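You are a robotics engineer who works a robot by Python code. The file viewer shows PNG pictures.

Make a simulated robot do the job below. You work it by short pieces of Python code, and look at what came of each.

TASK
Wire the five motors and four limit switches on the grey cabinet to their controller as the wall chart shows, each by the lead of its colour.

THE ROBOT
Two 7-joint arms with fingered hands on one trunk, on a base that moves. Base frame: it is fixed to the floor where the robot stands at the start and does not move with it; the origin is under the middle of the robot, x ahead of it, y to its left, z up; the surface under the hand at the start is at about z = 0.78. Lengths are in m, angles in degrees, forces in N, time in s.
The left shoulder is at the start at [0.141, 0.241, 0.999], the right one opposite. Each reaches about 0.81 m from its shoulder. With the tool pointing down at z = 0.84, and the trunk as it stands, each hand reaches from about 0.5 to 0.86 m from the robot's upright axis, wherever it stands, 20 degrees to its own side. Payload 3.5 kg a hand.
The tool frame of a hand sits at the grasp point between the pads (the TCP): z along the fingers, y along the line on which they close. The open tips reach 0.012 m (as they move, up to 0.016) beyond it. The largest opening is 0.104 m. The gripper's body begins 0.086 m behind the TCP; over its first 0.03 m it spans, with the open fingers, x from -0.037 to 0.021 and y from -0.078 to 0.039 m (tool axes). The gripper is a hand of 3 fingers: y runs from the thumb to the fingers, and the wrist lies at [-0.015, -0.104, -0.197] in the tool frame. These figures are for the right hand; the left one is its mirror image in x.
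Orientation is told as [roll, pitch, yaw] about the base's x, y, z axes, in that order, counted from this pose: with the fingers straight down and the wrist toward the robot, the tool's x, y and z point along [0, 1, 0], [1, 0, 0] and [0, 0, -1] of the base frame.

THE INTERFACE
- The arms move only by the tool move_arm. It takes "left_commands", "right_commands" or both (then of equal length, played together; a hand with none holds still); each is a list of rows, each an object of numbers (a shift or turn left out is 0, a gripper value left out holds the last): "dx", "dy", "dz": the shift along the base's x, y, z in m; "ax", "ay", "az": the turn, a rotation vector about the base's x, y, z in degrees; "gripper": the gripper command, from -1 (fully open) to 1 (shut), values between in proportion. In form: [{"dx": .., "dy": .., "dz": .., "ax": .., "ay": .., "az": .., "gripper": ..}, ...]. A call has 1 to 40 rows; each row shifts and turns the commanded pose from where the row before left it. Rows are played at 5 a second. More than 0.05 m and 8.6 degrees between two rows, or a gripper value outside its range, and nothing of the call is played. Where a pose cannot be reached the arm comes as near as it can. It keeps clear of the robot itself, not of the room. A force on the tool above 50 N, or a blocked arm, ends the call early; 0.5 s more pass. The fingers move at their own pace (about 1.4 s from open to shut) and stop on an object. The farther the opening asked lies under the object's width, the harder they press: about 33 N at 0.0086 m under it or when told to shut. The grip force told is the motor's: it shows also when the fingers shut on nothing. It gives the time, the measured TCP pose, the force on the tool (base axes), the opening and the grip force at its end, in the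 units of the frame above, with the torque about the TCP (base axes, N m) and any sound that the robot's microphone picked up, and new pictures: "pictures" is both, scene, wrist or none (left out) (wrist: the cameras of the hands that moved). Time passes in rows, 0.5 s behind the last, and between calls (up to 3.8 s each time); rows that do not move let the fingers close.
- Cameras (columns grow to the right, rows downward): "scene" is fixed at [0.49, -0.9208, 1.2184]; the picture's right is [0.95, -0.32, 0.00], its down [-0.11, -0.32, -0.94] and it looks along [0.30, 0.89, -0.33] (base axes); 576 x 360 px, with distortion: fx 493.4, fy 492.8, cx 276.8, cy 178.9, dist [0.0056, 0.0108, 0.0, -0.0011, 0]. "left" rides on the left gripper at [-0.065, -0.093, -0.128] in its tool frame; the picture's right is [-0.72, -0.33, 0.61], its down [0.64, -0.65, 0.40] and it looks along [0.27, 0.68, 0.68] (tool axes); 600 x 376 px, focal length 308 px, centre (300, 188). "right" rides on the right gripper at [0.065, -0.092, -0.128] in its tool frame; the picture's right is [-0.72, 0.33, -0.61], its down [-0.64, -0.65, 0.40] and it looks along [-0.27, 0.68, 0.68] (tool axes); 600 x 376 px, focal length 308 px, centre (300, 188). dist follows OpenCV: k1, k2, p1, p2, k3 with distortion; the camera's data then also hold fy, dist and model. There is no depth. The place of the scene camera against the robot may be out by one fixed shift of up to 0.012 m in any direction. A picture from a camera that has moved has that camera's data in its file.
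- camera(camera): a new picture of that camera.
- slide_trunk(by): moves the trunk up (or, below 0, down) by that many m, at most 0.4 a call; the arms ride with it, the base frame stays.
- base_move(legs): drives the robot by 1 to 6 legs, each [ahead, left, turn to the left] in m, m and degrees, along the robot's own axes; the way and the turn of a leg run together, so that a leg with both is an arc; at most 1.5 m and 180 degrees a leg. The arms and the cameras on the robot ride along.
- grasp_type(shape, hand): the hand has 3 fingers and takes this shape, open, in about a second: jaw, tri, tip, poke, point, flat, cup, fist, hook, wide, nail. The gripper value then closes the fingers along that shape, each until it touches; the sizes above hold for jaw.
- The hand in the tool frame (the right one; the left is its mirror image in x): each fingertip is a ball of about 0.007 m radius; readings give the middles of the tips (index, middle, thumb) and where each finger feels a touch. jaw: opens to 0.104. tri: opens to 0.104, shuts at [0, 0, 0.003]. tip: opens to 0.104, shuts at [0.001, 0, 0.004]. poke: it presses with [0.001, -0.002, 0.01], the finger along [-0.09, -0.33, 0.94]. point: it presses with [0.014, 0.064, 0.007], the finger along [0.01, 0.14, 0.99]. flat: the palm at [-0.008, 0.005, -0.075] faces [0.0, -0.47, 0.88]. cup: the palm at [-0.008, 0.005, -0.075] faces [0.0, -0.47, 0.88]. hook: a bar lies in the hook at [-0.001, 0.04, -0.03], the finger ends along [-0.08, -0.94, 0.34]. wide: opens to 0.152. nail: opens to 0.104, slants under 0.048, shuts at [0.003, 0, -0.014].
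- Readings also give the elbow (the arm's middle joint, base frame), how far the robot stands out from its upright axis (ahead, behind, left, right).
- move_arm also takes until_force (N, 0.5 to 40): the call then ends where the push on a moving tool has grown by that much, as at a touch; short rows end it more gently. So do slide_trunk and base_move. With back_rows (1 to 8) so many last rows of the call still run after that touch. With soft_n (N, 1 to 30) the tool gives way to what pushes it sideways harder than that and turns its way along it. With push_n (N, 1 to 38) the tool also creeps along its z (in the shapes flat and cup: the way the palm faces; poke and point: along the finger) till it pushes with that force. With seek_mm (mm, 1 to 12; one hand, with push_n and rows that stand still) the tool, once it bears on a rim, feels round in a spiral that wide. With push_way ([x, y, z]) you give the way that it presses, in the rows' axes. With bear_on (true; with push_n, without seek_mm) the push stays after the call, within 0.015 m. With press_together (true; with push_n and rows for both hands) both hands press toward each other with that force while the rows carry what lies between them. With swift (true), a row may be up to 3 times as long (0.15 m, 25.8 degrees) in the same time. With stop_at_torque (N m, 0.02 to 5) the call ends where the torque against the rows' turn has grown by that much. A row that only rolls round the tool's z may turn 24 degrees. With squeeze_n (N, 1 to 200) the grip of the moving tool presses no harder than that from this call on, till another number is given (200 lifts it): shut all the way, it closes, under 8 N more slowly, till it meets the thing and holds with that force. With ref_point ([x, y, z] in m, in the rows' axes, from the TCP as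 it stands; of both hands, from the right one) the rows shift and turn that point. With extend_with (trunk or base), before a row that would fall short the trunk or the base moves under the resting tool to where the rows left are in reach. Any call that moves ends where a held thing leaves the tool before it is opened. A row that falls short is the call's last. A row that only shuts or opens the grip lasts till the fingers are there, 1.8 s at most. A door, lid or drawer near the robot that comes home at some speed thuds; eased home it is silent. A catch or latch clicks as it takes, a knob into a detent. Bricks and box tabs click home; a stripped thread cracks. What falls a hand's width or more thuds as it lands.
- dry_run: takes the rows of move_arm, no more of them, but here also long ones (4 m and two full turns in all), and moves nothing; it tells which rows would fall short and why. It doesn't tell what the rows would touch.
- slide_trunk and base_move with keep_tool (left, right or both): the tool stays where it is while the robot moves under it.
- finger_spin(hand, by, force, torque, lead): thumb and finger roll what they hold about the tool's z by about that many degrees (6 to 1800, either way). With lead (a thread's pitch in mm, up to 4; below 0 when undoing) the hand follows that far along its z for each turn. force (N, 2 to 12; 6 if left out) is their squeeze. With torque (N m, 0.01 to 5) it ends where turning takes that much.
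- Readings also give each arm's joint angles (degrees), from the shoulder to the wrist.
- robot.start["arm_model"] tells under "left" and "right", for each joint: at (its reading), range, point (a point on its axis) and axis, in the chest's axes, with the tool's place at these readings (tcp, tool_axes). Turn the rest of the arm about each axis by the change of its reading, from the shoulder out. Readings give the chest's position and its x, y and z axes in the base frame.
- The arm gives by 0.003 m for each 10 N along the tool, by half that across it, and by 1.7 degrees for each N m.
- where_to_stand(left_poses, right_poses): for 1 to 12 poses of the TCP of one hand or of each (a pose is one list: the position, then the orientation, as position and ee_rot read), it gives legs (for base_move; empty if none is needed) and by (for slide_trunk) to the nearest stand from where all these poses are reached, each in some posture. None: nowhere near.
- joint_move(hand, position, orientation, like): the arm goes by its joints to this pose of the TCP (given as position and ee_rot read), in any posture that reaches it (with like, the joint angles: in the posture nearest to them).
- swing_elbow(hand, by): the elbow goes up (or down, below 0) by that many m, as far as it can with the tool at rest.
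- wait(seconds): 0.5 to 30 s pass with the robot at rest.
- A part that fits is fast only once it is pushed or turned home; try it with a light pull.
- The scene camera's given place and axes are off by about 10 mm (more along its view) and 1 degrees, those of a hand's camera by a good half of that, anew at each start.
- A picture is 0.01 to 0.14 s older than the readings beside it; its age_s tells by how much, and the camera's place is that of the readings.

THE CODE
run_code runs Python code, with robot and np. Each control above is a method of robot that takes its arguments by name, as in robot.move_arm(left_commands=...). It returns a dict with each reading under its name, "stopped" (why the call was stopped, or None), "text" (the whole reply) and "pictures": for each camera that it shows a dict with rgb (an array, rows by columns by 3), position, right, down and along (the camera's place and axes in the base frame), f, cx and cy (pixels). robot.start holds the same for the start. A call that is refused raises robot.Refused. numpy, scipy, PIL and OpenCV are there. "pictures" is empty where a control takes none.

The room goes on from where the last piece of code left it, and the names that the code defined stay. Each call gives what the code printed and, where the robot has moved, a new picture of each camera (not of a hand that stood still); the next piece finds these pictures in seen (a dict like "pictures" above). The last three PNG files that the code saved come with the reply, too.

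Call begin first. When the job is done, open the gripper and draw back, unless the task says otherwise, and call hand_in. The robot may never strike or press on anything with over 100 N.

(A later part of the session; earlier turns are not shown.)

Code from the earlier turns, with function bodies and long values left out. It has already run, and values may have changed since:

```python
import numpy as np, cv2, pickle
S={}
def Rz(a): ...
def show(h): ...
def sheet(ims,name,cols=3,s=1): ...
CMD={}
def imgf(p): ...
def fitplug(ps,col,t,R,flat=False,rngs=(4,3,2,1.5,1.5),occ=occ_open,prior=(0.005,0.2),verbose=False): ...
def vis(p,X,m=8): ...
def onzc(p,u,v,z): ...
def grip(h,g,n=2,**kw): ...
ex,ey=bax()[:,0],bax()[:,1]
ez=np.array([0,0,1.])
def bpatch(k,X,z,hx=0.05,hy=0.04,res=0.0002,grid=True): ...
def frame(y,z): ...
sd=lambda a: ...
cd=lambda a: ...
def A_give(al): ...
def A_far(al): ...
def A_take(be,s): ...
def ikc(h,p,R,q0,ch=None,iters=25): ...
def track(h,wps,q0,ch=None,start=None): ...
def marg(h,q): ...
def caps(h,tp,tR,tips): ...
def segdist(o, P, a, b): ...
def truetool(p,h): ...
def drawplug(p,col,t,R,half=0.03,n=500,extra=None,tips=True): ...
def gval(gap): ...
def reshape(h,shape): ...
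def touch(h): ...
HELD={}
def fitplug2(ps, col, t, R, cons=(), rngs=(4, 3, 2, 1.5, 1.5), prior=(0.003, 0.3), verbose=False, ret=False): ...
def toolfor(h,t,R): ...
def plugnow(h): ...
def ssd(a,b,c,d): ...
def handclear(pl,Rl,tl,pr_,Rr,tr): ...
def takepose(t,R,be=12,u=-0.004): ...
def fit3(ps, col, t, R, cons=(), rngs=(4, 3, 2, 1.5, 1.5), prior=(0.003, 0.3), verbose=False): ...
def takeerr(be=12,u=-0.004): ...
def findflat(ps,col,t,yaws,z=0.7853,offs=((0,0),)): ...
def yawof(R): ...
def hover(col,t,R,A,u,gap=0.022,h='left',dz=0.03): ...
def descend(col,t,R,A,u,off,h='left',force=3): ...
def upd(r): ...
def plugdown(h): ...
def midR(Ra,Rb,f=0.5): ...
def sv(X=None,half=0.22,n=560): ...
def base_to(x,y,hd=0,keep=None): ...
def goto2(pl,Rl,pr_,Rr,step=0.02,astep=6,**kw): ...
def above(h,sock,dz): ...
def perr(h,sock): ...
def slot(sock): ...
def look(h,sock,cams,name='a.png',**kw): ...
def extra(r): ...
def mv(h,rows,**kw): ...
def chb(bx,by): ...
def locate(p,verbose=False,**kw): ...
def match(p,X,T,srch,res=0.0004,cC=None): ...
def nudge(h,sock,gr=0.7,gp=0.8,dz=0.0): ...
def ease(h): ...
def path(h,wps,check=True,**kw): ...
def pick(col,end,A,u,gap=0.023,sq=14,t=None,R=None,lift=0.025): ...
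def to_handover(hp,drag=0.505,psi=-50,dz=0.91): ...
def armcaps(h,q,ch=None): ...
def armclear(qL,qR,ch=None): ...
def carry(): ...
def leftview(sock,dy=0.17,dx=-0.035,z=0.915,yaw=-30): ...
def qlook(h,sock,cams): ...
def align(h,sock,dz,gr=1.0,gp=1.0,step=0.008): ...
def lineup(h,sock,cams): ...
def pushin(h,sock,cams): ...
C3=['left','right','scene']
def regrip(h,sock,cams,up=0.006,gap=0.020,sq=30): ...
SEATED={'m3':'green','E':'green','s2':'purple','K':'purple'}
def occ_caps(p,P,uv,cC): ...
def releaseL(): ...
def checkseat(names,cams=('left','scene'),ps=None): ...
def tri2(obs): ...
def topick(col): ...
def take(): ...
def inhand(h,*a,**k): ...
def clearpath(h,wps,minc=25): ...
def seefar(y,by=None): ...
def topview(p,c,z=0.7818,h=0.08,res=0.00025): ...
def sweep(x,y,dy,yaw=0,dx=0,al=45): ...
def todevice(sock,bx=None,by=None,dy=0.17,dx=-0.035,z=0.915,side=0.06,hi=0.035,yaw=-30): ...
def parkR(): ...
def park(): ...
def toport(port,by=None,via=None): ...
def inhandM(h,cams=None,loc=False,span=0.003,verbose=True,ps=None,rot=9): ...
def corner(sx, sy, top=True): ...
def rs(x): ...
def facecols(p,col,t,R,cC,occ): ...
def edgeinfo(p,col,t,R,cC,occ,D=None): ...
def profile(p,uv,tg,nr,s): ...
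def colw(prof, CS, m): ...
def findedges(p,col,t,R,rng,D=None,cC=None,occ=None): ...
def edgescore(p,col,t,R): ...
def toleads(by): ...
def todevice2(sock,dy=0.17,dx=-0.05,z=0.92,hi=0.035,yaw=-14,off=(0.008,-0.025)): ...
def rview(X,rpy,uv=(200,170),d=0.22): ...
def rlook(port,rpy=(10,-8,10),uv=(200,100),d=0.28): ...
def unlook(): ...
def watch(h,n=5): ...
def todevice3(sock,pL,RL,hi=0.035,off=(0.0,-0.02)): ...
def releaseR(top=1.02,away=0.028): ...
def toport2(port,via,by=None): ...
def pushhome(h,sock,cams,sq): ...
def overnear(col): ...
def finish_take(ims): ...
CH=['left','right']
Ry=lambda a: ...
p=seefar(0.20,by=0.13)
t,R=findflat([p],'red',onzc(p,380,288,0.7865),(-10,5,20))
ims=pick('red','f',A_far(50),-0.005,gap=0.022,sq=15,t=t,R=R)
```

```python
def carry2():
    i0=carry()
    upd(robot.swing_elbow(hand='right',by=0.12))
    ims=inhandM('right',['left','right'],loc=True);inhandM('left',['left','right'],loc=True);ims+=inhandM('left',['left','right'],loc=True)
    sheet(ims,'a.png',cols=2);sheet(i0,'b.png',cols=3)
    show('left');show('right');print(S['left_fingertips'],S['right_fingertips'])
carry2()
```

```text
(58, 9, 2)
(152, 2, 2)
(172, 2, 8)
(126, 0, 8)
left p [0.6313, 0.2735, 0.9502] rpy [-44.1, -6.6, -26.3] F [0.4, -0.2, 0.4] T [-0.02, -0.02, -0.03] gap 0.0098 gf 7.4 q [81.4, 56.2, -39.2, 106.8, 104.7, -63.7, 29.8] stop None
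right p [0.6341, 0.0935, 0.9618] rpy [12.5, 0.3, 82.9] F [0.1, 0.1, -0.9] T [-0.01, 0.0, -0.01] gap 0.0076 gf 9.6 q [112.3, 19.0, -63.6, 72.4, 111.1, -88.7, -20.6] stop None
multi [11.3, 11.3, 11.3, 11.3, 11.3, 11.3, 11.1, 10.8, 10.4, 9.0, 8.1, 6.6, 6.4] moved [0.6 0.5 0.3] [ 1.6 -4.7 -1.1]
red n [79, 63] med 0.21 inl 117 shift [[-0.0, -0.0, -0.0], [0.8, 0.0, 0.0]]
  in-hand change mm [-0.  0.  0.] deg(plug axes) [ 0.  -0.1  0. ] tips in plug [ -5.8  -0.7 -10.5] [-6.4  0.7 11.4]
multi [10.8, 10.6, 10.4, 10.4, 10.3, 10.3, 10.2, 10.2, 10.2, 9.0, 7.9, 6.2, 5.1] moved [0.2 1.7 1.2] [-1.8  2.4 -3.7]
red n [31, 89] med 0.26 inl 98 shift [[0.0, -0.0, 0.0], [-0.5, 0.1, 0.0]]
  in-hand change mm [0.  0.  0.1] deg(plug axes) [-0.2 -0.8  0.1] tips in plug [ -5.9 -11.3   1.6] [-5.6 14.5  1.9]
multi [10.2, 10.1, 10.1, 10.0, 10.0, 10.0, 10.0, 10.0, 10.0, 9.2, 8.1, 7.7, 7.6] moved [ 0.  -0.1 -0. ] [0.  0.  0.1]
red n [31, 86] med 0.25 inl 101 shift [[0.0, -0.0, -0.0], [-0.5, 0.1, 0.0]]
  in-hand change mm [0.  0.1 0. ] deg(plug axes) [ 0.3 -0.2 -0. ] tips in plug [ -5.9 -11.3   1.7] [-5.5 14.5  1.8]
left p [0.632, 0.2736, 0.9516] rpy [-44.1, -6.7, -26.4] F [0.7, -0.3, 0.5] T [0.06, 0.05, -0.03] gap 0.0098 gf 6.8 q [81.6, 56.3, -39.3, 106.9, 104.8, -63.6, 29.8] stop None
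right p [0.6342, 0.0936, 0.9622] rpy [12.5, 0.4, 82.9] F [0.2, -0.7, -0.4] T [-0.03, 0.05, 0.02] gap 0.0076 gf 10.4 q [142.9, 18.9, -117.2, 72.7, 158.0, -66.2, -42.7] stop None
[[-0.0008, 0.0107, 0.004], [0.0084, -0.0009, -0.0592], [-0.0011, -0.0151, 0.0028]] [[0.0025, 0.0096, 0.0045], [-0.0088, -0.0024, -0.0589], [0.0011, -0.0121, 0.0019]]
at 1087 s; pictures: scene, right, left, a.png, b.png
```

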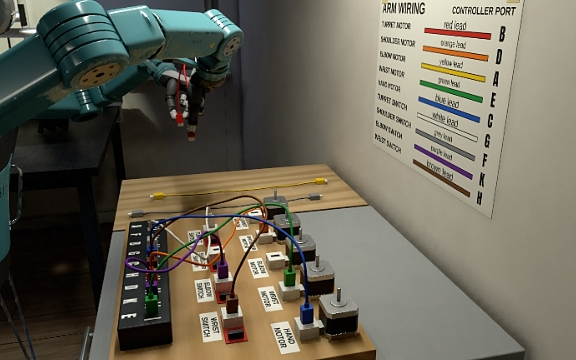

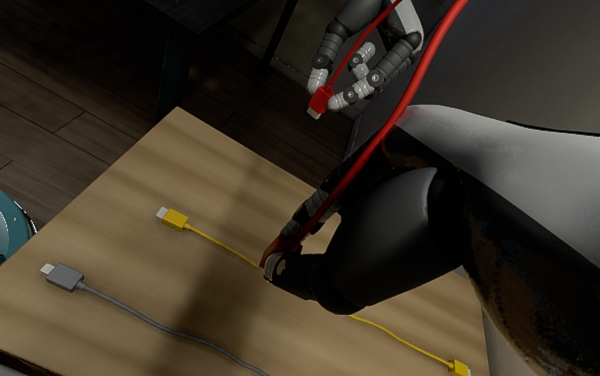

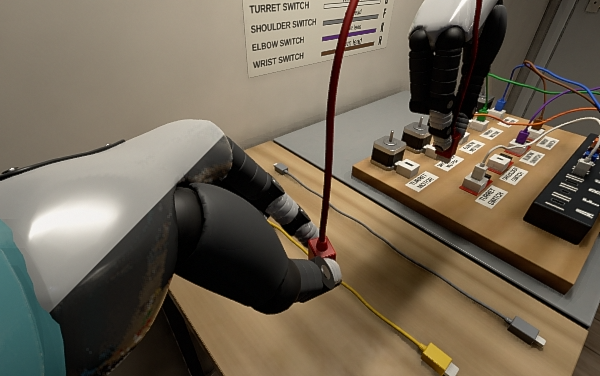

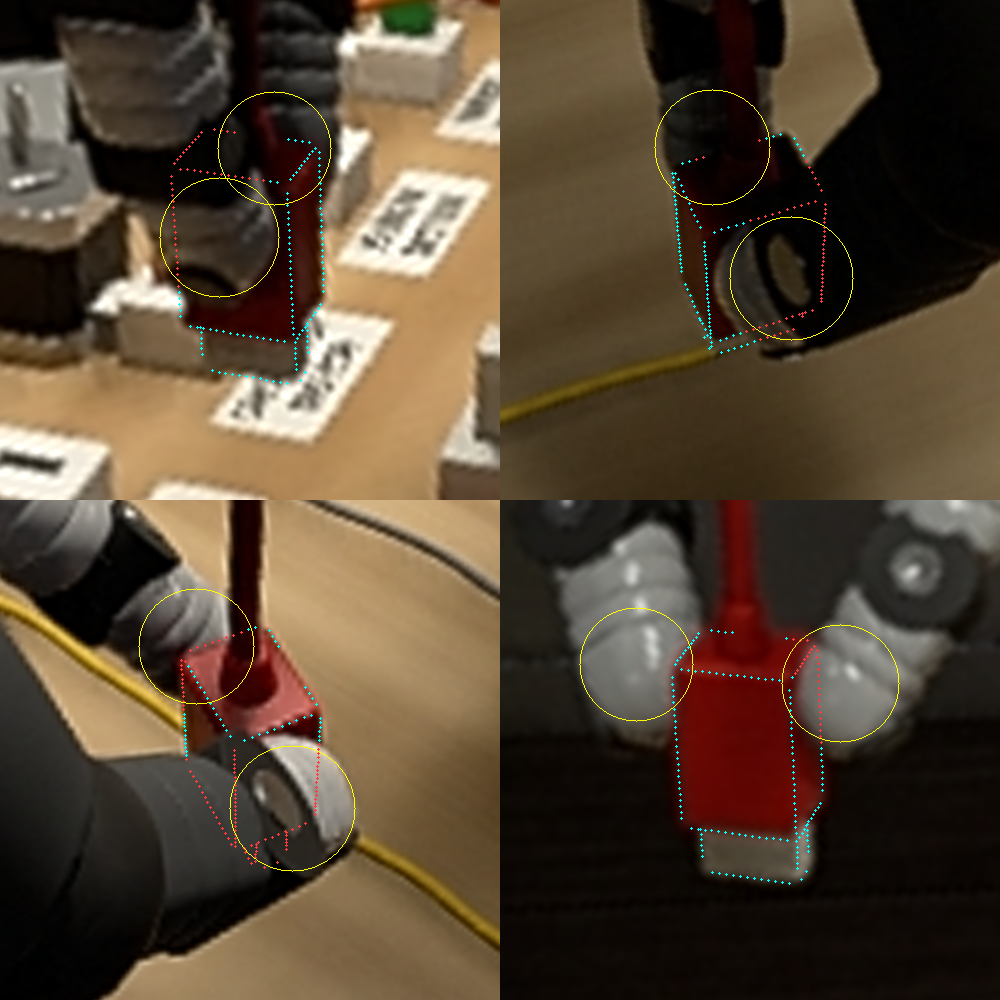

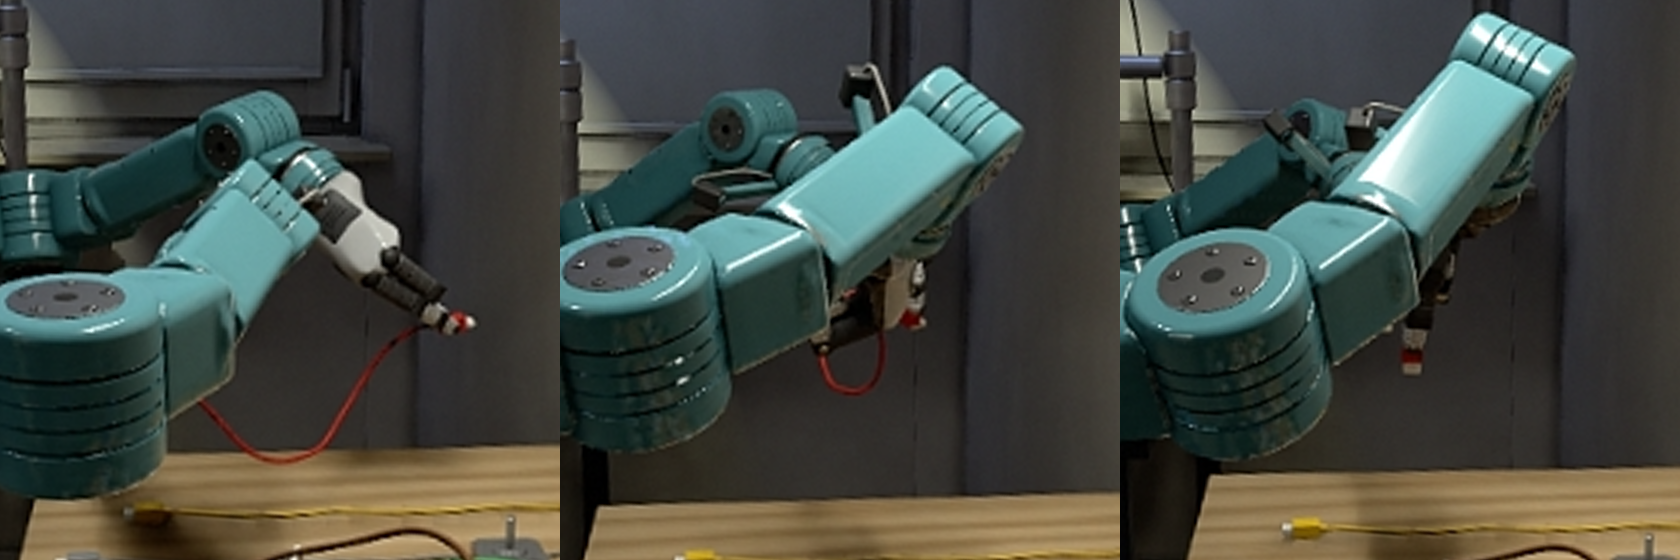

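```python
ims=todevice('m0',bx=0.095,dy=0.16,dx=-0.05,z=0.905,yaw=-14);sheet(ims,'a.png',cols=3);print(S['left_fingertips'],S['right_fingertips'])
```

```text
base [0.0984, 0.1098, -0.5] None
elbow [0.4838, -0.2121, 1.1504]
left p [0.6706, 0.0919, 0.9062] rpy [-42.5, -3.6, -17.2] F [0.1, -0.2, -0.6] T [0.01, 0.0, 0.02] gap 0.0102 gf 6.6 q [87.6, 33.1, -56.1, 110.0, 67.2, -60.1, 66.4] stop None
right p [0.7256, -0.0676, 0.8825] rpy [11.6, -4.2, 84.5] F [-0.2, -0.7, 0.3] T [0.01, -0.02, 0.01] gap 0.0076 gf 10.0 q [119.7, 30.7, -98.0, 52.9, 140.2, -83.5, -61.2] stop None
elbow [0.5013, -0.2658, 1.046]
multi [11.1, 11.0, 11.0, 11.0, 11.0, 11.0, 11.0, 10.9, 10.9, 9.9, 9.1, 8.0, 8.0] moved [-0.3  0.7  0.8] [-0.2 -0.9  0.3]
red n [77, 63, 84] med 0.3 inl 176 shift [[0.0, -0.0, 0.0], [-0.0, 0.0, -0.0], [-0.0, -0.0, -0.0]]
  in-hand change mm [-0.  -0.1  0. ] deg(plug axes) [-0.2  0.5 -0.1] tips in plug [-6.7 -0.7 -9.7] [-7.2  0.6 12.1]
locate left 16 med err 0.048 [ 0.8 -1.2 -0.3] [-0.03  0.03  0.  ]
locate right 3 med err 0.019 [1.  0.1 0.4] [-0.    0.03 -0.  ]
red n [78, 65, 85] med 0.3 inl 177 shift [[0.0, -0.0, 0.0], [-0.0, 0.0, -0.0], [-0.0, -0.0, -0.0]]
  in-hand change mm [ 0.   0.1 -0. ] deg(plug axes) [ 0.2 -1.   0.1] tips in plug [-6.8 -0.7 -9.5] [-6.9  0.6 12.4]
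  tongue tip vs m0 (ex,ey,z) mm [ 2.8 -1.8 33.3] tilt deg [-1.5 -0.5  0.3]
[[-0.0005, 0.0125, 0.0053], [0.0084, -0.0009, -0.0592], [-0.0012, -0.0125, 0.0015]] [[0.0025, 0.0096, 0.0045], [-0.0088, -0.0024, -0.0589], [0.0011, -0.0121, 0.0019]]
at 1094 s; pictures: scene, right, left, b.png, a.png
```

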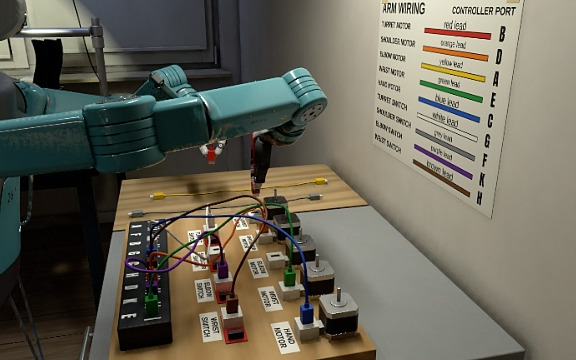

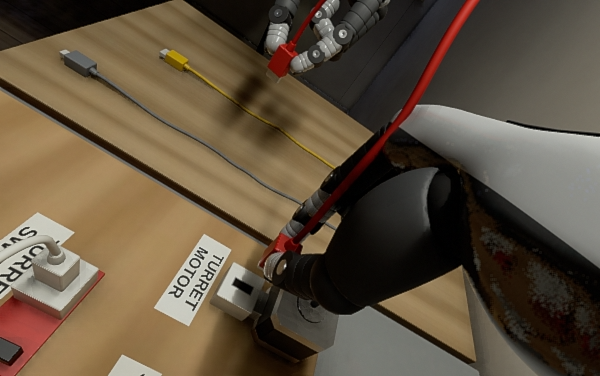

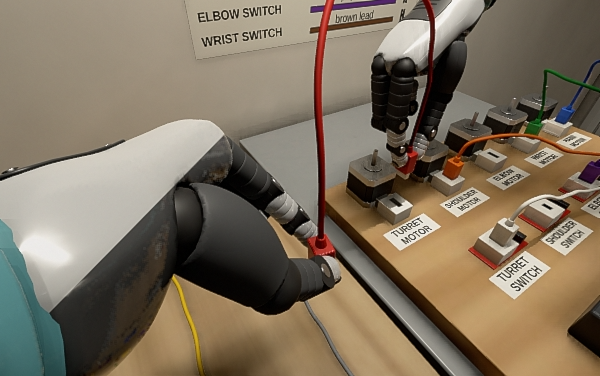

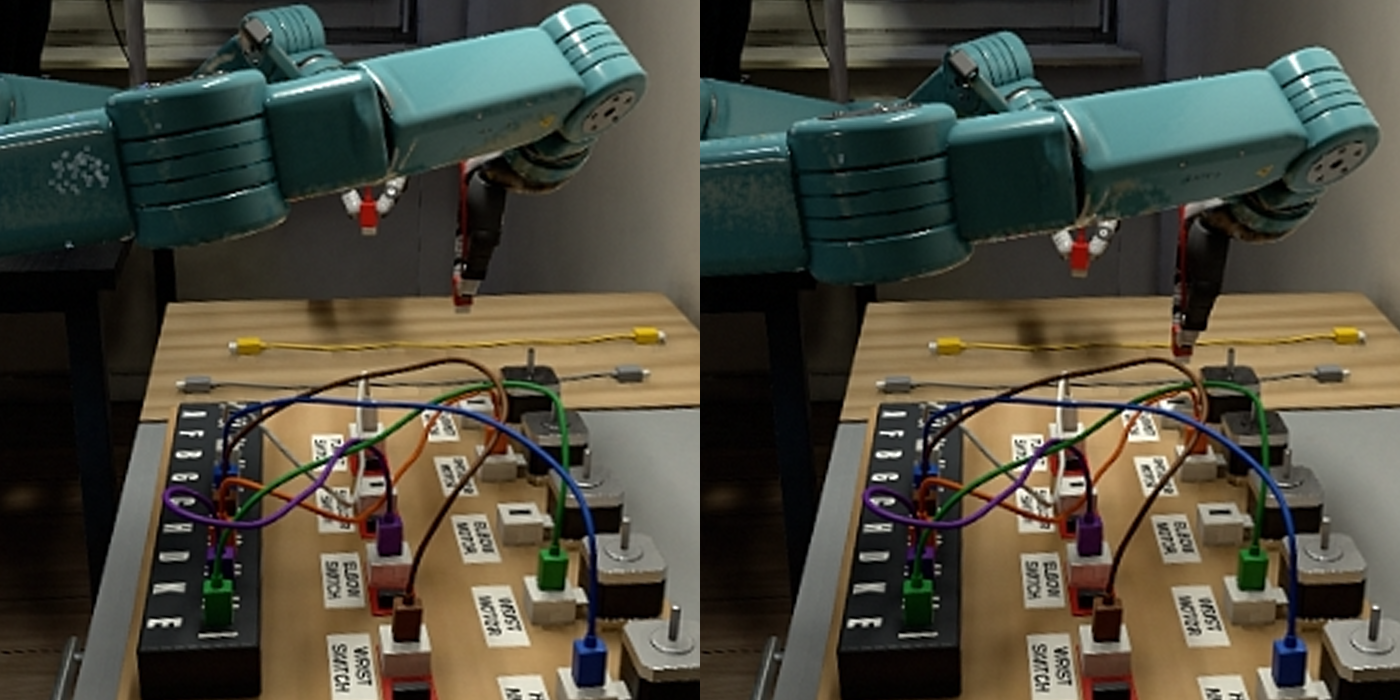

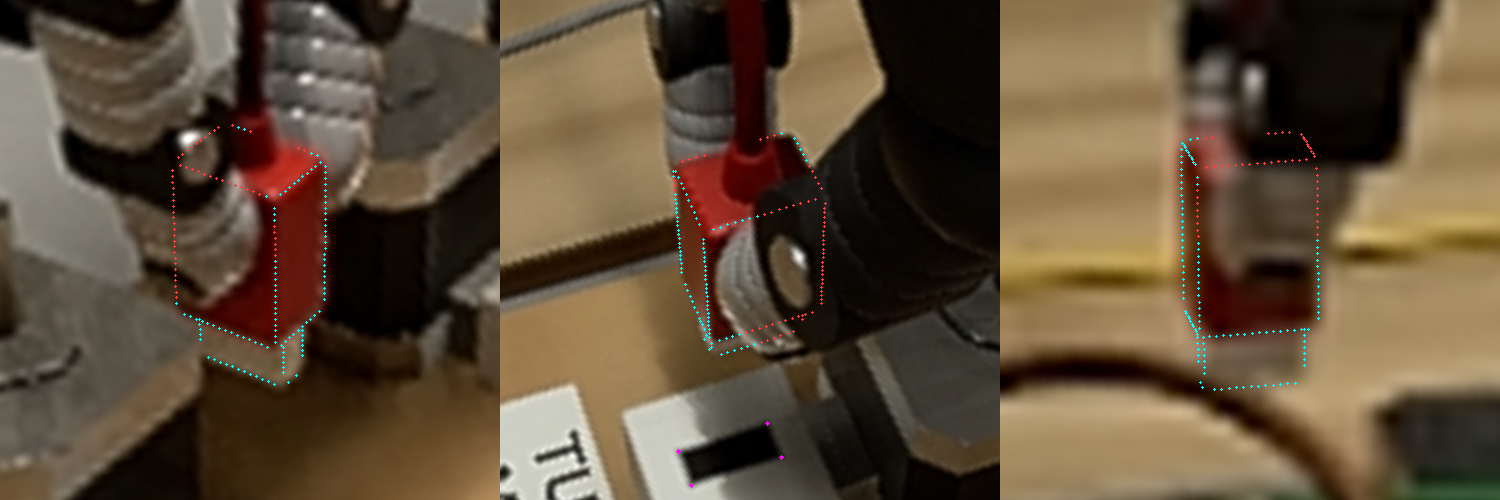

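```python
ims=lineup('right','m0',CH);show('right')
r=mv('right',[dict(dz=-0.001)]*8,until_force=5);show('right');print(S['right_fingertips'])
i2,e,a=qlook('right','m0',CH);sheet(ims+i2,'a.png',cols=2)
```

```text
loc ['left', 'right'] shift 0.0  tongue tip vs m0 (ex,ey,z) mm [0.4 0.2 7.9] tilt deg [-0.5 -0.6  0.6]
   loc ['left', 'right'] shift 0.0  tongue tip vs m0 (ex,ey,z) mm [-0.7  0.9  1.7] tilt deg [0.6 0.1 0.5]
   loc ['left', 'right'] shift 0.0  tongue tip vs m0 (ex,ey,z) mm [-0.  -0.3  2.6] tilt deg [ 0.7 -0.   0.4]
right p [0.7235, -0.0673, 0.8521] rpy [12.3, -5.9, 84.0] F [0.0, 0.1, 0.2] T [-0.03, 0.0, 0.01] gap 0.0076 gf 10.3 q [115.6, 32.5, -96.8, 55.3, 139.7, -80.4, -62.5] stop None
right p [0.7242, -0.0668, 0.8481] rpy [12.3, -5.9, 84.0] F [0.1, -0.6, 3.8] T [-0.01, 0.0, 0.02] gap 0.0076 gf 10.2 q [115.0, 32.5, -96.6, 55.4, 139.5, -80.0, -62.8] stop None
[[0.0025, 0.0096, 0.0045], [-0.0088, -0.0024, -0.0589], [0.0011, -0.0121, 0.0019]]
   loc ['left', 'right'] shift 0.0001  tongue tip vs m0 (ex,ey,z) mm [-0.  -0.  -1.9] tilt deg [ 0.3 -0.3  0.3]
at 1099 s; pictures: scene, right, a.png
```

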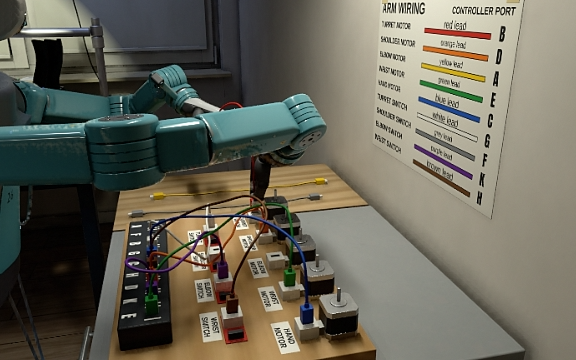

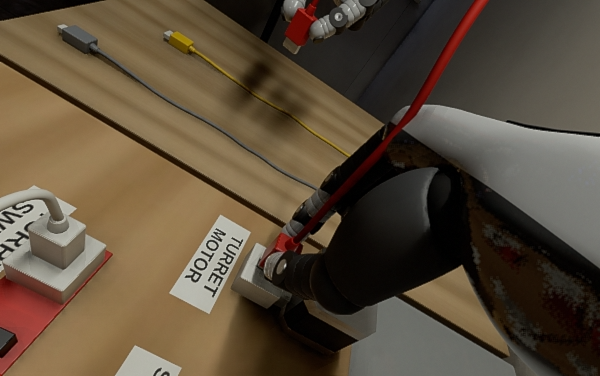

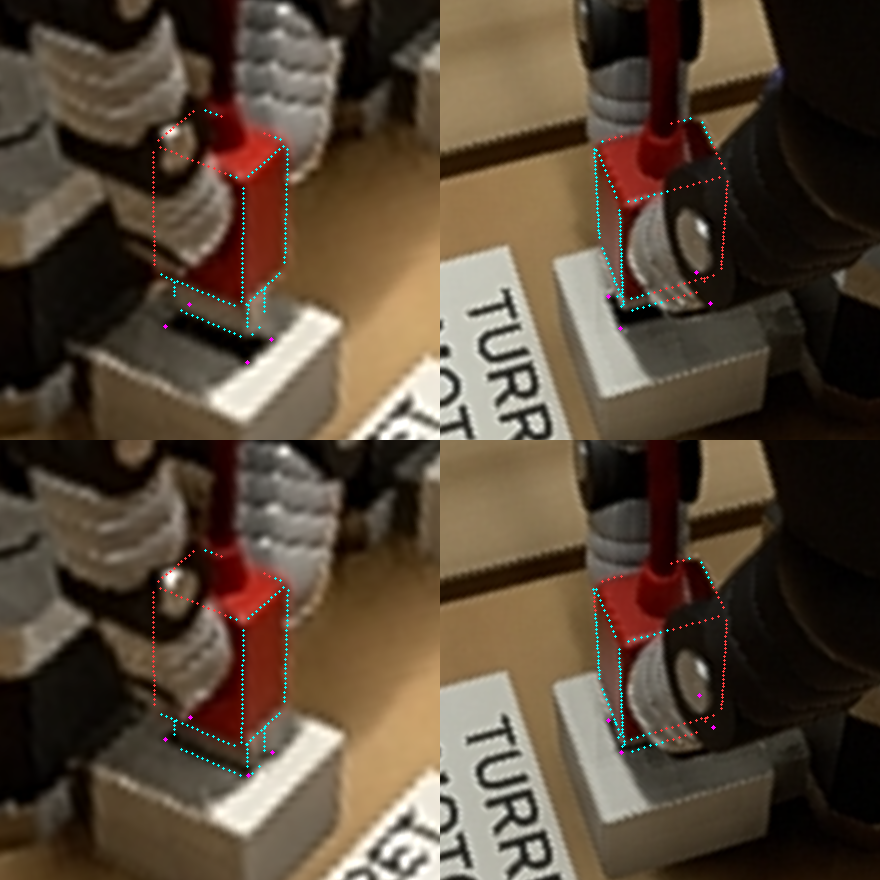

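```python
i2,ok=pushhome('right','m0',CH,14);sheet(i2,'a.png',cols=2);print(S['right_fingertips'])
def releaseR2(away=0.028,z1=0.97,top=1.04,dy=-0.03,ry=-16,rz=-10):
    ease('right');mv('right',[dict(gripper=gval(0.020)),dict()]);HELD.pop('right')
    p_,R_=CMD['right'];p_=p_.copy();d=-R_[:,0]*[1,1,0];d/=np.linalg.norm(d)
    path('right',[(p_+[0,0,0.035],R_),(p_+d*away+[0,0,0.06],Ry(-3)@R_)],step=0.008,until_force=4.5);show('right')
    X=np.array([0.6,p_[1]+0.05,0.93]);i=[sv(X,0.2,700)]
    q=p_+d*away
    path('right',[(np.r_[q[:2],z1],Ry(-8)@R_),(np.array([q[0],q[1]+dy,top]),Rz(rz)@Ry(ry)@R_)],step=0.008,astep=2,until_force=4);show('right')
    i.append(sv(X,0.2,700));sheet(i,'b.png',cols=2)
if ok:
    SEATED['m0']='red';releaseR2()
    sheet(inhandM('left',C3,loc=True),'c.png',cols=3)
```

```text
right p [0.723, -0.0669, 0.8457] rpy [12.2, -6.0, 84.0] F [0.6, -1.0, 6.8] T [-0.03, 0.02, -0.04] gap 0.0062 gf 13.6 q [114.7, 32.5, -96.5, 55.4, 139.4, -79.8, -62.8] stop None
   loc ['left', 'right'] shift 0.0001  tongue tip vs m0 (ex,ey,z) mm [ 0.1 -0.8 -3.2] tilt deg [-1.1 -0.8  0.7]
  extra {'heard': 'snap'}
right p [0.7236, -0.0669, 0.839] rpy [12.1, -6.0, 84.0] F [-0.7, -0.5, 12.4] T [-0.03, 0.04, -0.01] gap 0.0072 gf 13.7 q [114.8, 32.5, -98.3, 55.6, 140.6, -78.7, -63.9] stop None
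   loc ['left', 'right'] shift 0.0001  tongue tip vs m0 (ex,ey,z) mm [ 0.2  0.2 -8.4] tilt deg [ 1.2 -0.7 -0.4]
SNAP
[[0.0012, 0.0089, 0.0035], [-0.0088, -0.0024, -0.0589], [0.0011, -0.0121, 0.0019]]
right p [0.7218, -0.0682, 0.8411] rpy [12.3, -5.8, 84.1] F [-1.2, 2.7, -1.8] T [0.03, 0.02, 0.01] gap 0.0067 gf 13.7 q [115.0, 32.5, -98.1, 55.6, 140.4, -79.2, -63.5] stop None
right p [0.7498, -0.0705, 0.9028] rpy [9.4, -6.2, 84.3] F [-0.2, 0.7, 0.5] T [0.03, 0.01, -0.02] gap 0.0232 gf 0.1 q [119.2, 25.6, -94.4, 40.7, 139.2, -88.3, -65.4] stop None
right p [0.7537, -0.0986, 1.0362] rpy [-3.5, -7.2, 75.8] F [0.2, 0.3, -0.5] T [0.0, 0.1, 0.02] gap 0.0232 gf 0.0 q [134.7, 34.2, -93.3, 52.7, 134.4, -82.1, -53.5] stop None
multi [11.2, 11.2, 11.2, 11.2, 11.2, 11.2, 11.1, 11.1, 11.0, 11.0, 11.0, 10.3, 9.0] moved [-0.2 -0.3  0.4] [-4.8  1.4  0.5]
red n [32, 98, 111] med 0.21 inl 209 shift [[0.0, -0.0, 0.0], [-0.7, 0.0, 0.0], [-0.0, -0.0, -0.1]]
  in-hand change mm [-0.1  0.   0. ] deg(plug axes) [ 0.9 -1.2  0.1] tips in plug [ -6.6 -12.4   1.7] [-5.5 13.3  2.6]
at 1117 s; pictures: scene, right, a.png, b.png, c.png
```

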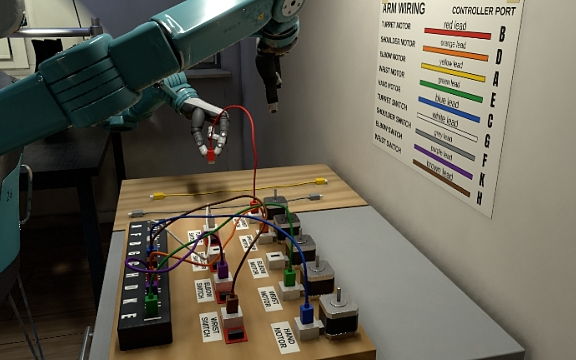

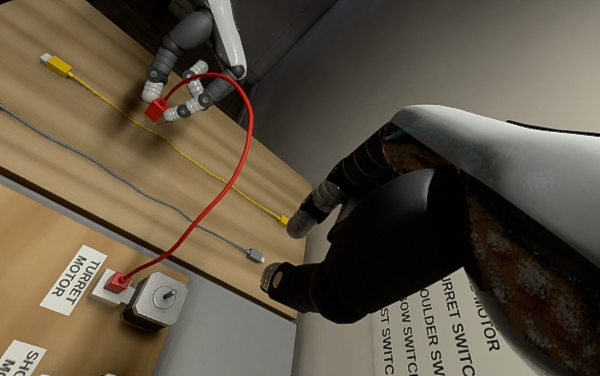

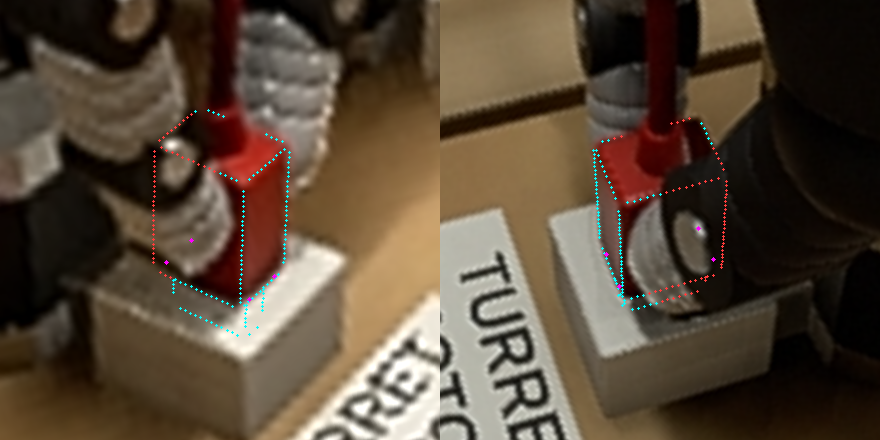

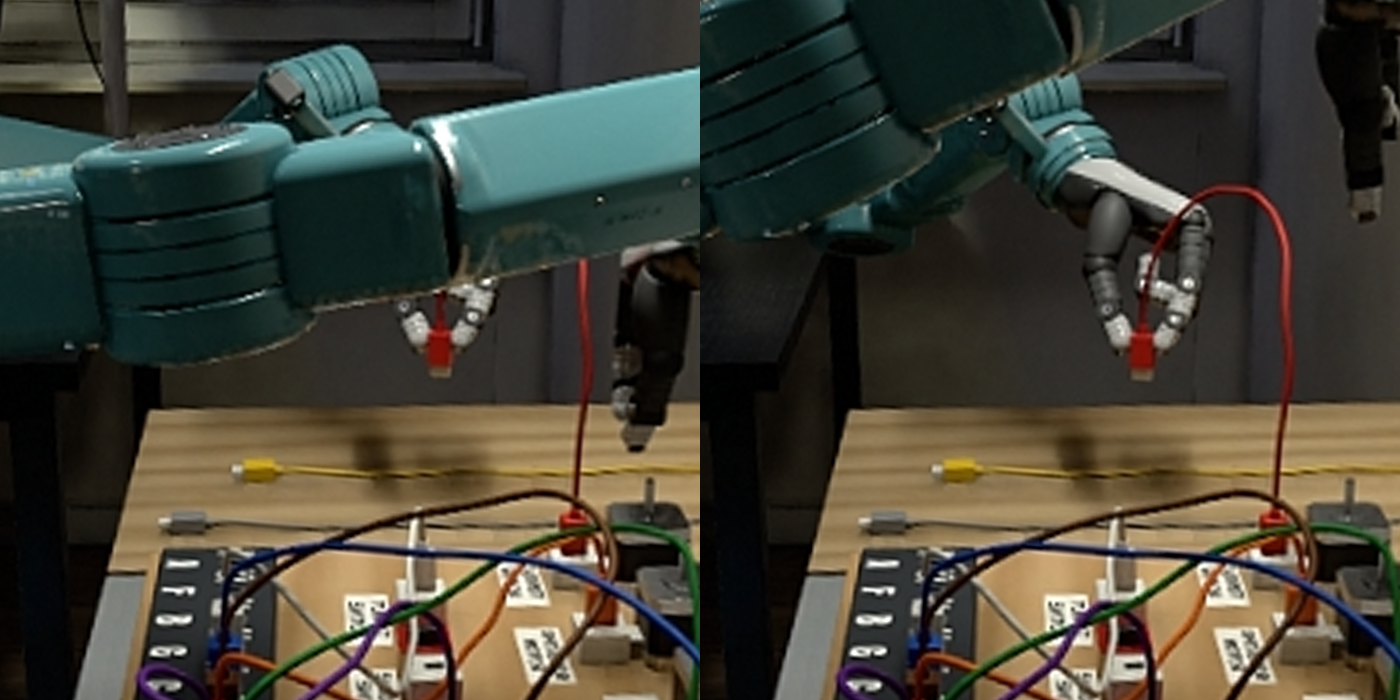

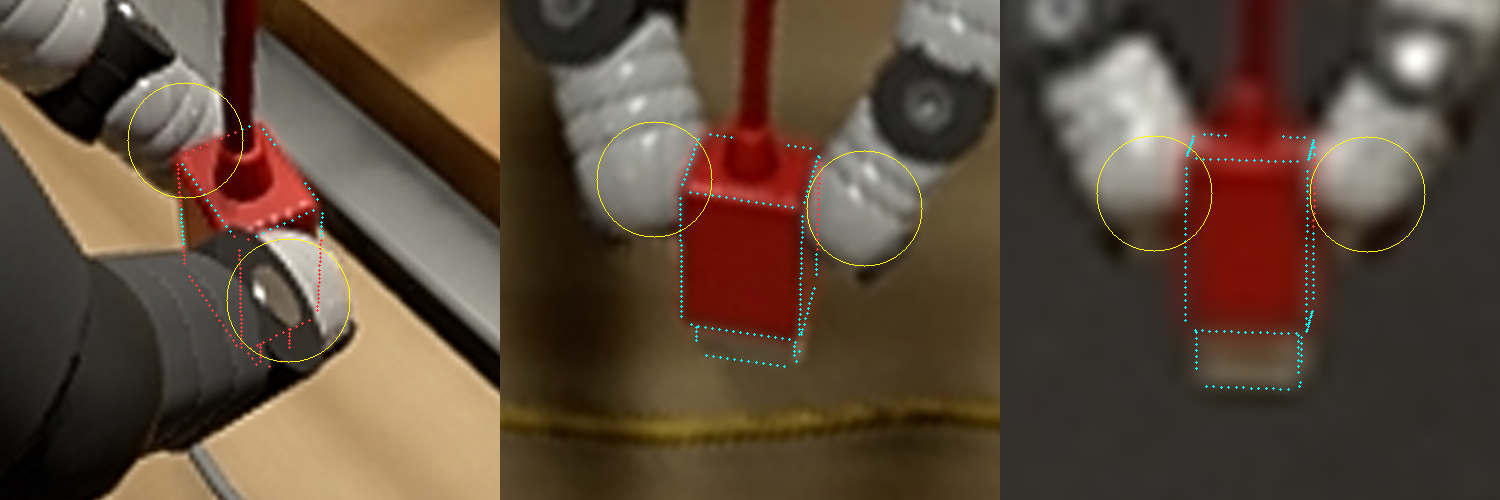

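```python
park();base_to(0.03,0.03,keep='left')
path('left',[(np.array([0.60,0.04,0.915]),CMD['left'][1])],step=0.01)
ims=toport2('B',[[0.55,-0.03,0.91],[0.525,-0.10,0.90]]);sheet(ims,'a.png',cols=3)
```

```text
right p [0.5003, -0.372, 1.0493] rpy [-0.1, -20.2, 0.2] F [0.9, 0.1, 0.8] T [-0.01, 0.02, 0.03] gap 0.0232 gf 0.0 q [150.2, 106.3, -73.4, 120.5, 95.1, -88.1, 14.3] stop None
base [0.0299, 0.0289, -1.0] None
base [-0.0398, -0.0515, -0.9] None
left p [0.6039, 0.0379, 0.9163] rpy [-42.5, -3.6, -17.3] F [0.5, 0.2, 0.0] T [0.01, -0.04, -0.04] gap 0.0119 gf 7.1 q [87.7, 41.2, -49.4, 93.8, 87.0, -60.6, 39.6] stop None
left p [0.5255, -0.1561, 0.8882] rpy [-42.4, -3.7, -7.2] F [-0.8, 0.4, -0.3] T [0.01, 0.0, -0.03] gap 0.0119 gf 7.3 q [88.1, 18.5, -63.0, 110.6, 43.0, -68.3, 90.4] stop None
base [-0.1075, -0.0535, -0.7] None
view tcp [ 0.436 -0.295  0.884] cam [ 0.321 -0.273  1.007]
  arm clearance (131, 3, 1)
right p [0.4349, -0.292, 0.8827] rpy [10.0, -7.9, 9.8] F [0.2, 0.9, -0.2] T [0.01, 0.01, -0.01] gap 0.0232 gf 0.1 q [125.4, 72.4, -96.2, 128.9, 70.3, -57.4, 56.4] stop None
multi [10.9, 10.9, 10.9, 10.9, 10.9, 10.8, 10.8, 10.8, 10.8, 10.5, 8.6, 7.3, 7.2] moved [ 0.3  1.2 -0.1] [ 4.5  1.4 -3.4]
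red n [33, 94, 93] med 0.29 inl 170 shift [[0.0, 0.0, -0.0], [0.0, -0.0, -0.0], [-0.1, 0.0, 0.0]]
  in-hand change mm [-0.  -0.1 -0. ] deg(plug axes) [-0.3  0.2  0.3] tips in plug [ -6.1 -11.5   2.2] [-6.1 14.3  2. ]
[[-0.0006, 0.0115, 0.0035], [0.0084, -0.0009, -0.0592], [-0.0005, -0.0143, 0.003]]
locate left 15 med err 0.098 [-0.2 -1.   0.1] [-0.07  0.04 -0.11]
locate right 14 med err 0.131 [-0.8 -0.8 -0.1] [ 0.05 -0.04  0.04]
red n [32, 96, 98] med 0.35 inl 172 shift [[0.0, 0.0, -0.0], [0.0, -0.0, 0.0], [-0.1, 0.0, 0.0]]
  in-hand change mm [0.  0.1 0. ] deg(plug axes) [ 0.3 -0.2 -0.2] tips in plug [ -6.1 -11.4   2.3] [-6.1 14.4  1.9]
  tongue tip vs B (ex,ey,z) mm [ 3.6  5.3 25.8] tilt deg [-1.6 -3.  -4.4]
at 1148 s; pictures: scene, right, left, b.png, a.png
```

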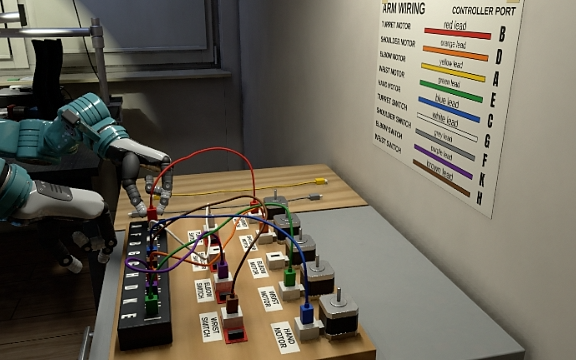

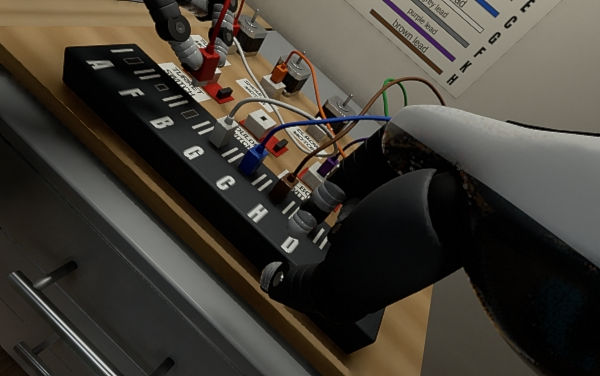

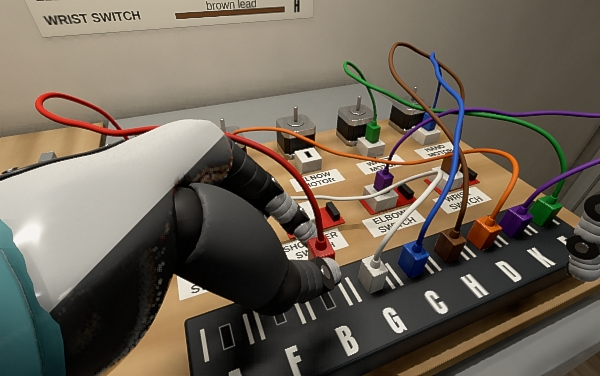

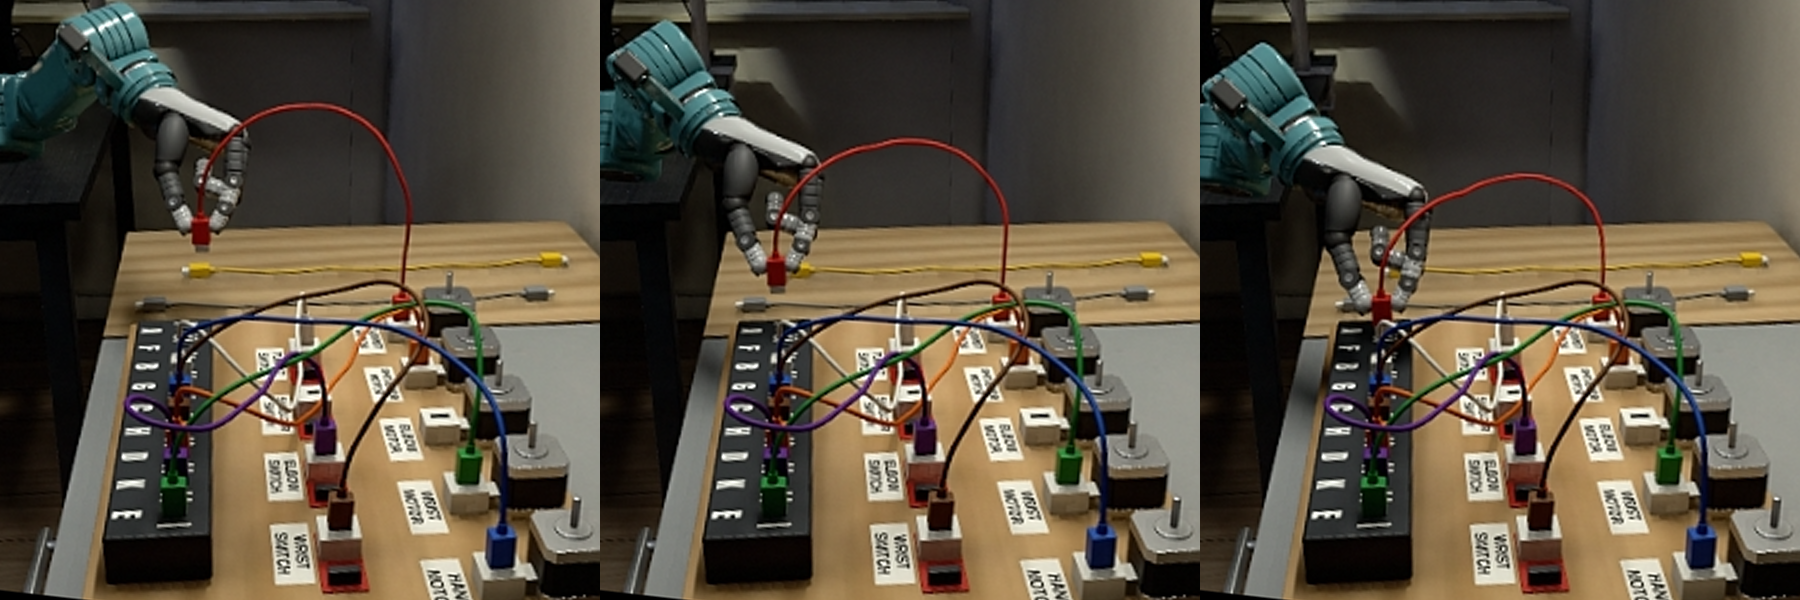

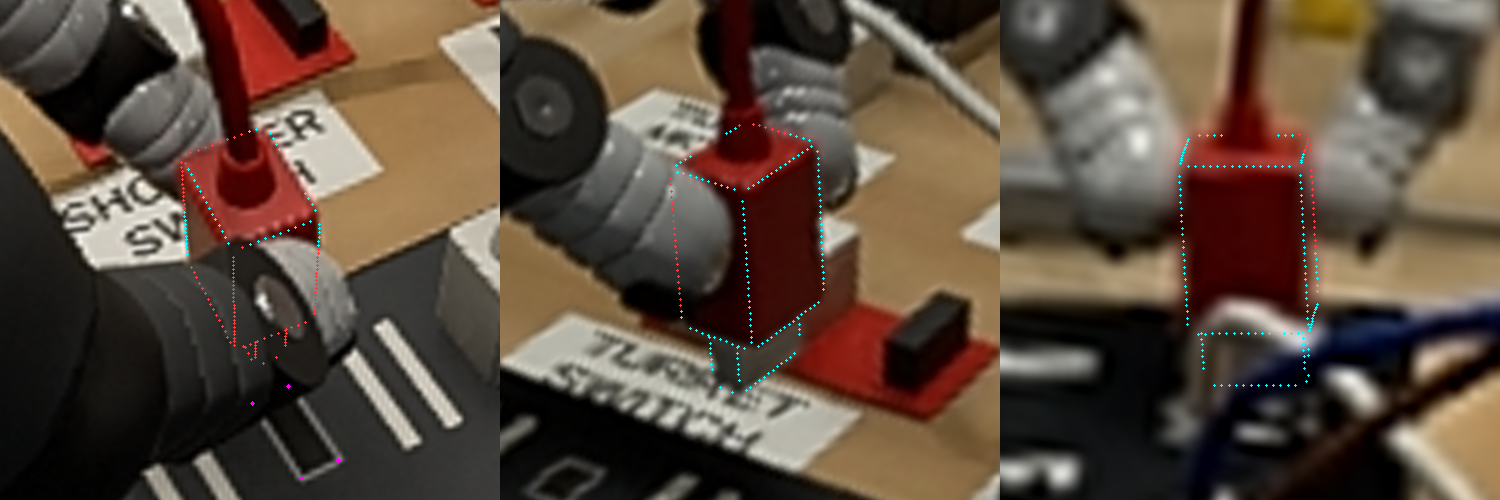

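```python
ims=lineup('left','B',C3);show('left')
r=mv('left',[dict(dz=-0.001)]*8,until_force=5);show('left');print(S['left_fingertips'])
i2,e,a=qlook('left','B',C3);sheet(ims+i2,'a.png',cols=3)
```

```text
loc ['left', 'right'] shift 0.0  tongue tip vs B (ex,ey,z) mm [-0.2 -0.9  7.4] tilt deg [0.  0.3 0.1]
   loc ['left', 'right'] shift 0.0001  tongue tip vs B (ex,ey,z) mm [0.  0.2 2.3] tilt deg [ 0.4  0.3 -0.3]
left p [0.5252, -0.1595, 0.8662] rpy [-40.8, -0.7, -3.0] F [0.1, -0.1, -0.9] T [-0.04, -0.01, 0.01] gap 0.0119 gf 6.7 q [89.6, 13.6, -62.8, 93.8, 45.1, -64.8, 83.9] stop None
left p [0.5247, -0.1602, 0.8612] rpy [-40.8, -0.8, -3.0] F [1.0, 0.3, 1.7] T [0.0, 0.0, 0.03] gap 0.0101 gf 15.5 q [89.0, 13.8, -62.8, 93.9, 44.6, -64.4, 83.8] stop stopped in row 8 (left hand): the force on the tool changed by as much as was asked; the commanded pose now lies on the row's line, as far along as the tool got
[[-0.0007, 0.0096, 0.0038], [0.0084, -0.0009, -0.0592], [-0.0009, -0.0144, 0.0017]]
   loc ['left', 'right'] shift 0.0001  tongue tip vs B (ex,ey,z) mm [ 0.1  1.  -1.7] tilt deg [ 0.4  0.6 -0.3]
at 1153 s; pictures: scene, left, a.png
```

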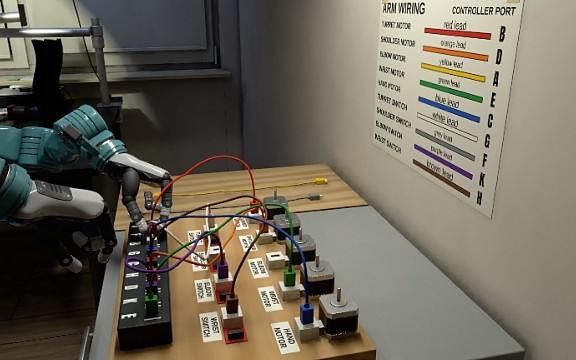

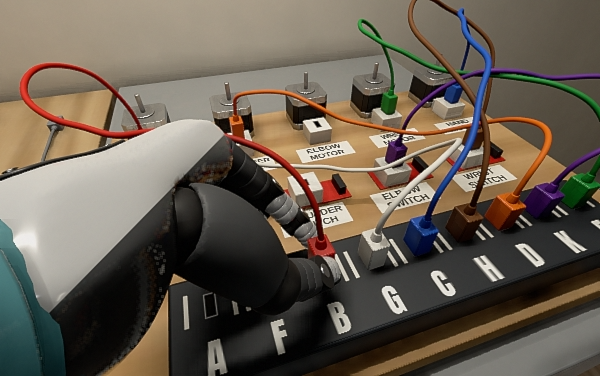

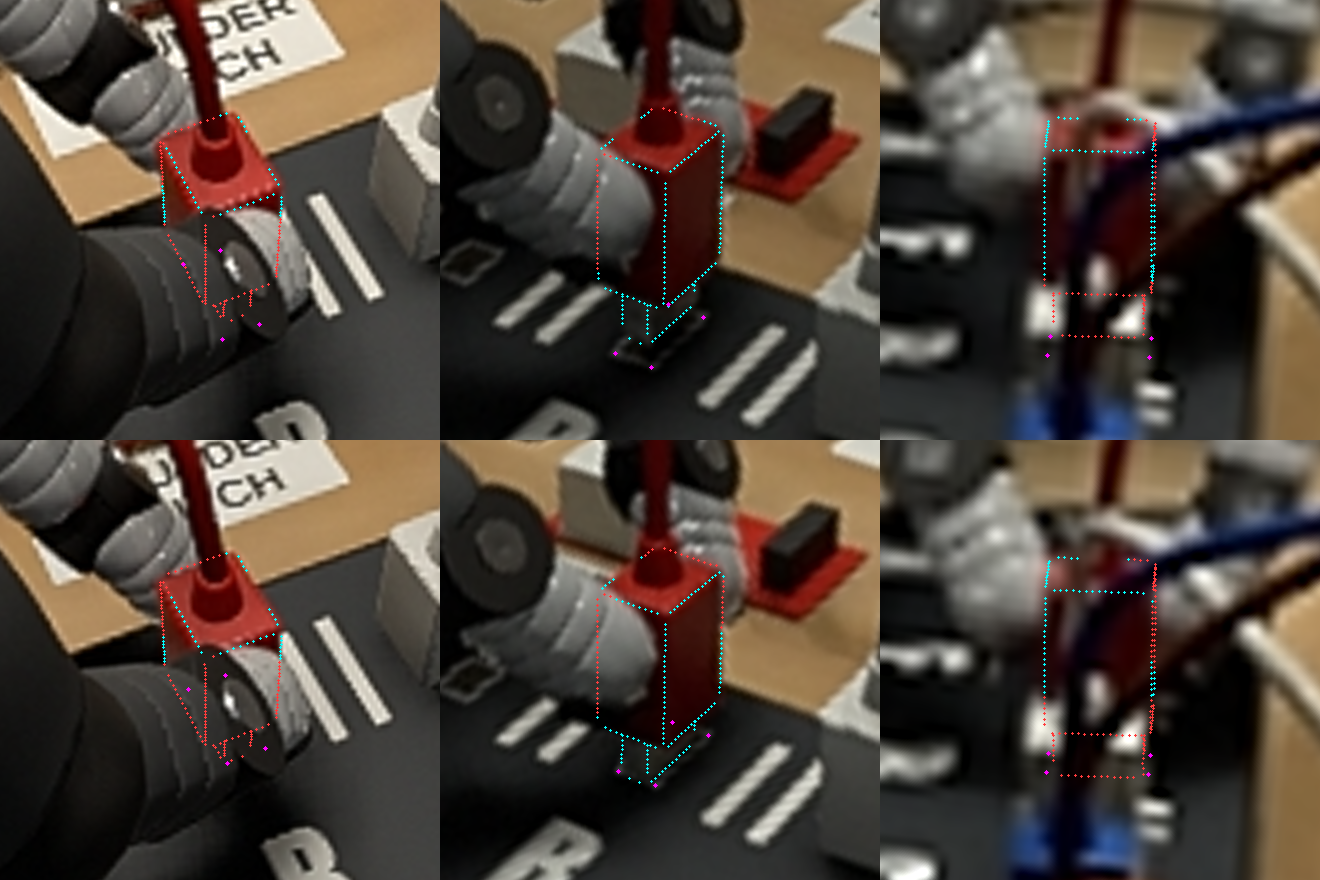

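```python
i2,ok=pushhome('left','B',C3,22);sheet(i2,'a.png',cols=3)
if ok:
    SEATED['B']='red';ease('left');mv('left',[dict(gripper=gval(0.024)),dict()]);HELD.pop('left')
    p_,R_=CMD['left'];p_=p_.copy()
    path('left',[(p_+ey*0.025+ez*0.012,R_)],step=0.008,until_force=5)
    path('left',[(p_+ey*0.07+ez*0.035-ex*0.03,R_),(p_+ey*0.12+ez*0.05-ex*0.04,R_)],step=0.012,until_force=5);upd(robot.wait(seconds=1.0));show('left')
    sheet(checkseat(['B','m0'],cams=('left','right','scene')),'b.png',cols=6)
```

```text
left p [0.5247, -0.1605, 0.8609] rpy [-41.1, -0.8, -2.9] F [0.8, 0.8, 5.3] T [-0.03, -0.02, -0.01] gap 0.0056 gf 22.0 q [88.8, 13.8, -62.8, 93.9, 44.4, -64.2, 83.8] stop None
   loc ['left', 'right'] shift 0.0001  tongue tip vs B (ex,ey,z) mm [ 0.   0.8 -2.1] tilt deg [ 1.7  0.6 -0.2]
  extra {'heard': 'snap'}
left p [0.5252, -0.1585, 0.8533] rpy [-41.2, -1.1, -3.0] F [-0.3, 1.0, 12.5] T [-0.05, 0.01, -0.04] gap 0.0056 gf 21.9 q [87.7, 14.0, -63.0, 93.9, 43.5, -63.2, 83.7] stop None
   loc ['left', 'right'] shift 0.0  tongue tip vs B (ex,ey,z) mm [ 0.4  1.1 -8.1] tilt deg [2.6 0.2 1.8]
SNAP
left p [0.5258, -0.1581, 0.8558] rpy [-40.8, -0.8, -3.0] F [0.6, 0.6, 1.2] T [0.02, -0.03, 0.02] gap 0.005 gf 22.3 q [88.1, 13.7, -62.9, 93.9, 43.8, -64.0, 83.7] stop None
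left p [0.495, -0.0359, 0.905] rpy [-40.8, -0.8, -3.0] F [-0.7, 0.1, -0.2] T [-0.02, -0.01, -0.01] gap 0.0254 gf 0.1 q [87.6, 34.6, -53.5, 112.1, 58.0, -69.1, 79.4] stop None
B red offset mm [ 0.2 -0.2 -0.4] tilt [ 0.4  0.3 -0.8] inl 203
m0 red offset mm [-0.2 -0.6  0.3] tilt [ 3.9 -4.   0.1] inl 241
at 1168 s; pictures: scene, left, a.png
```

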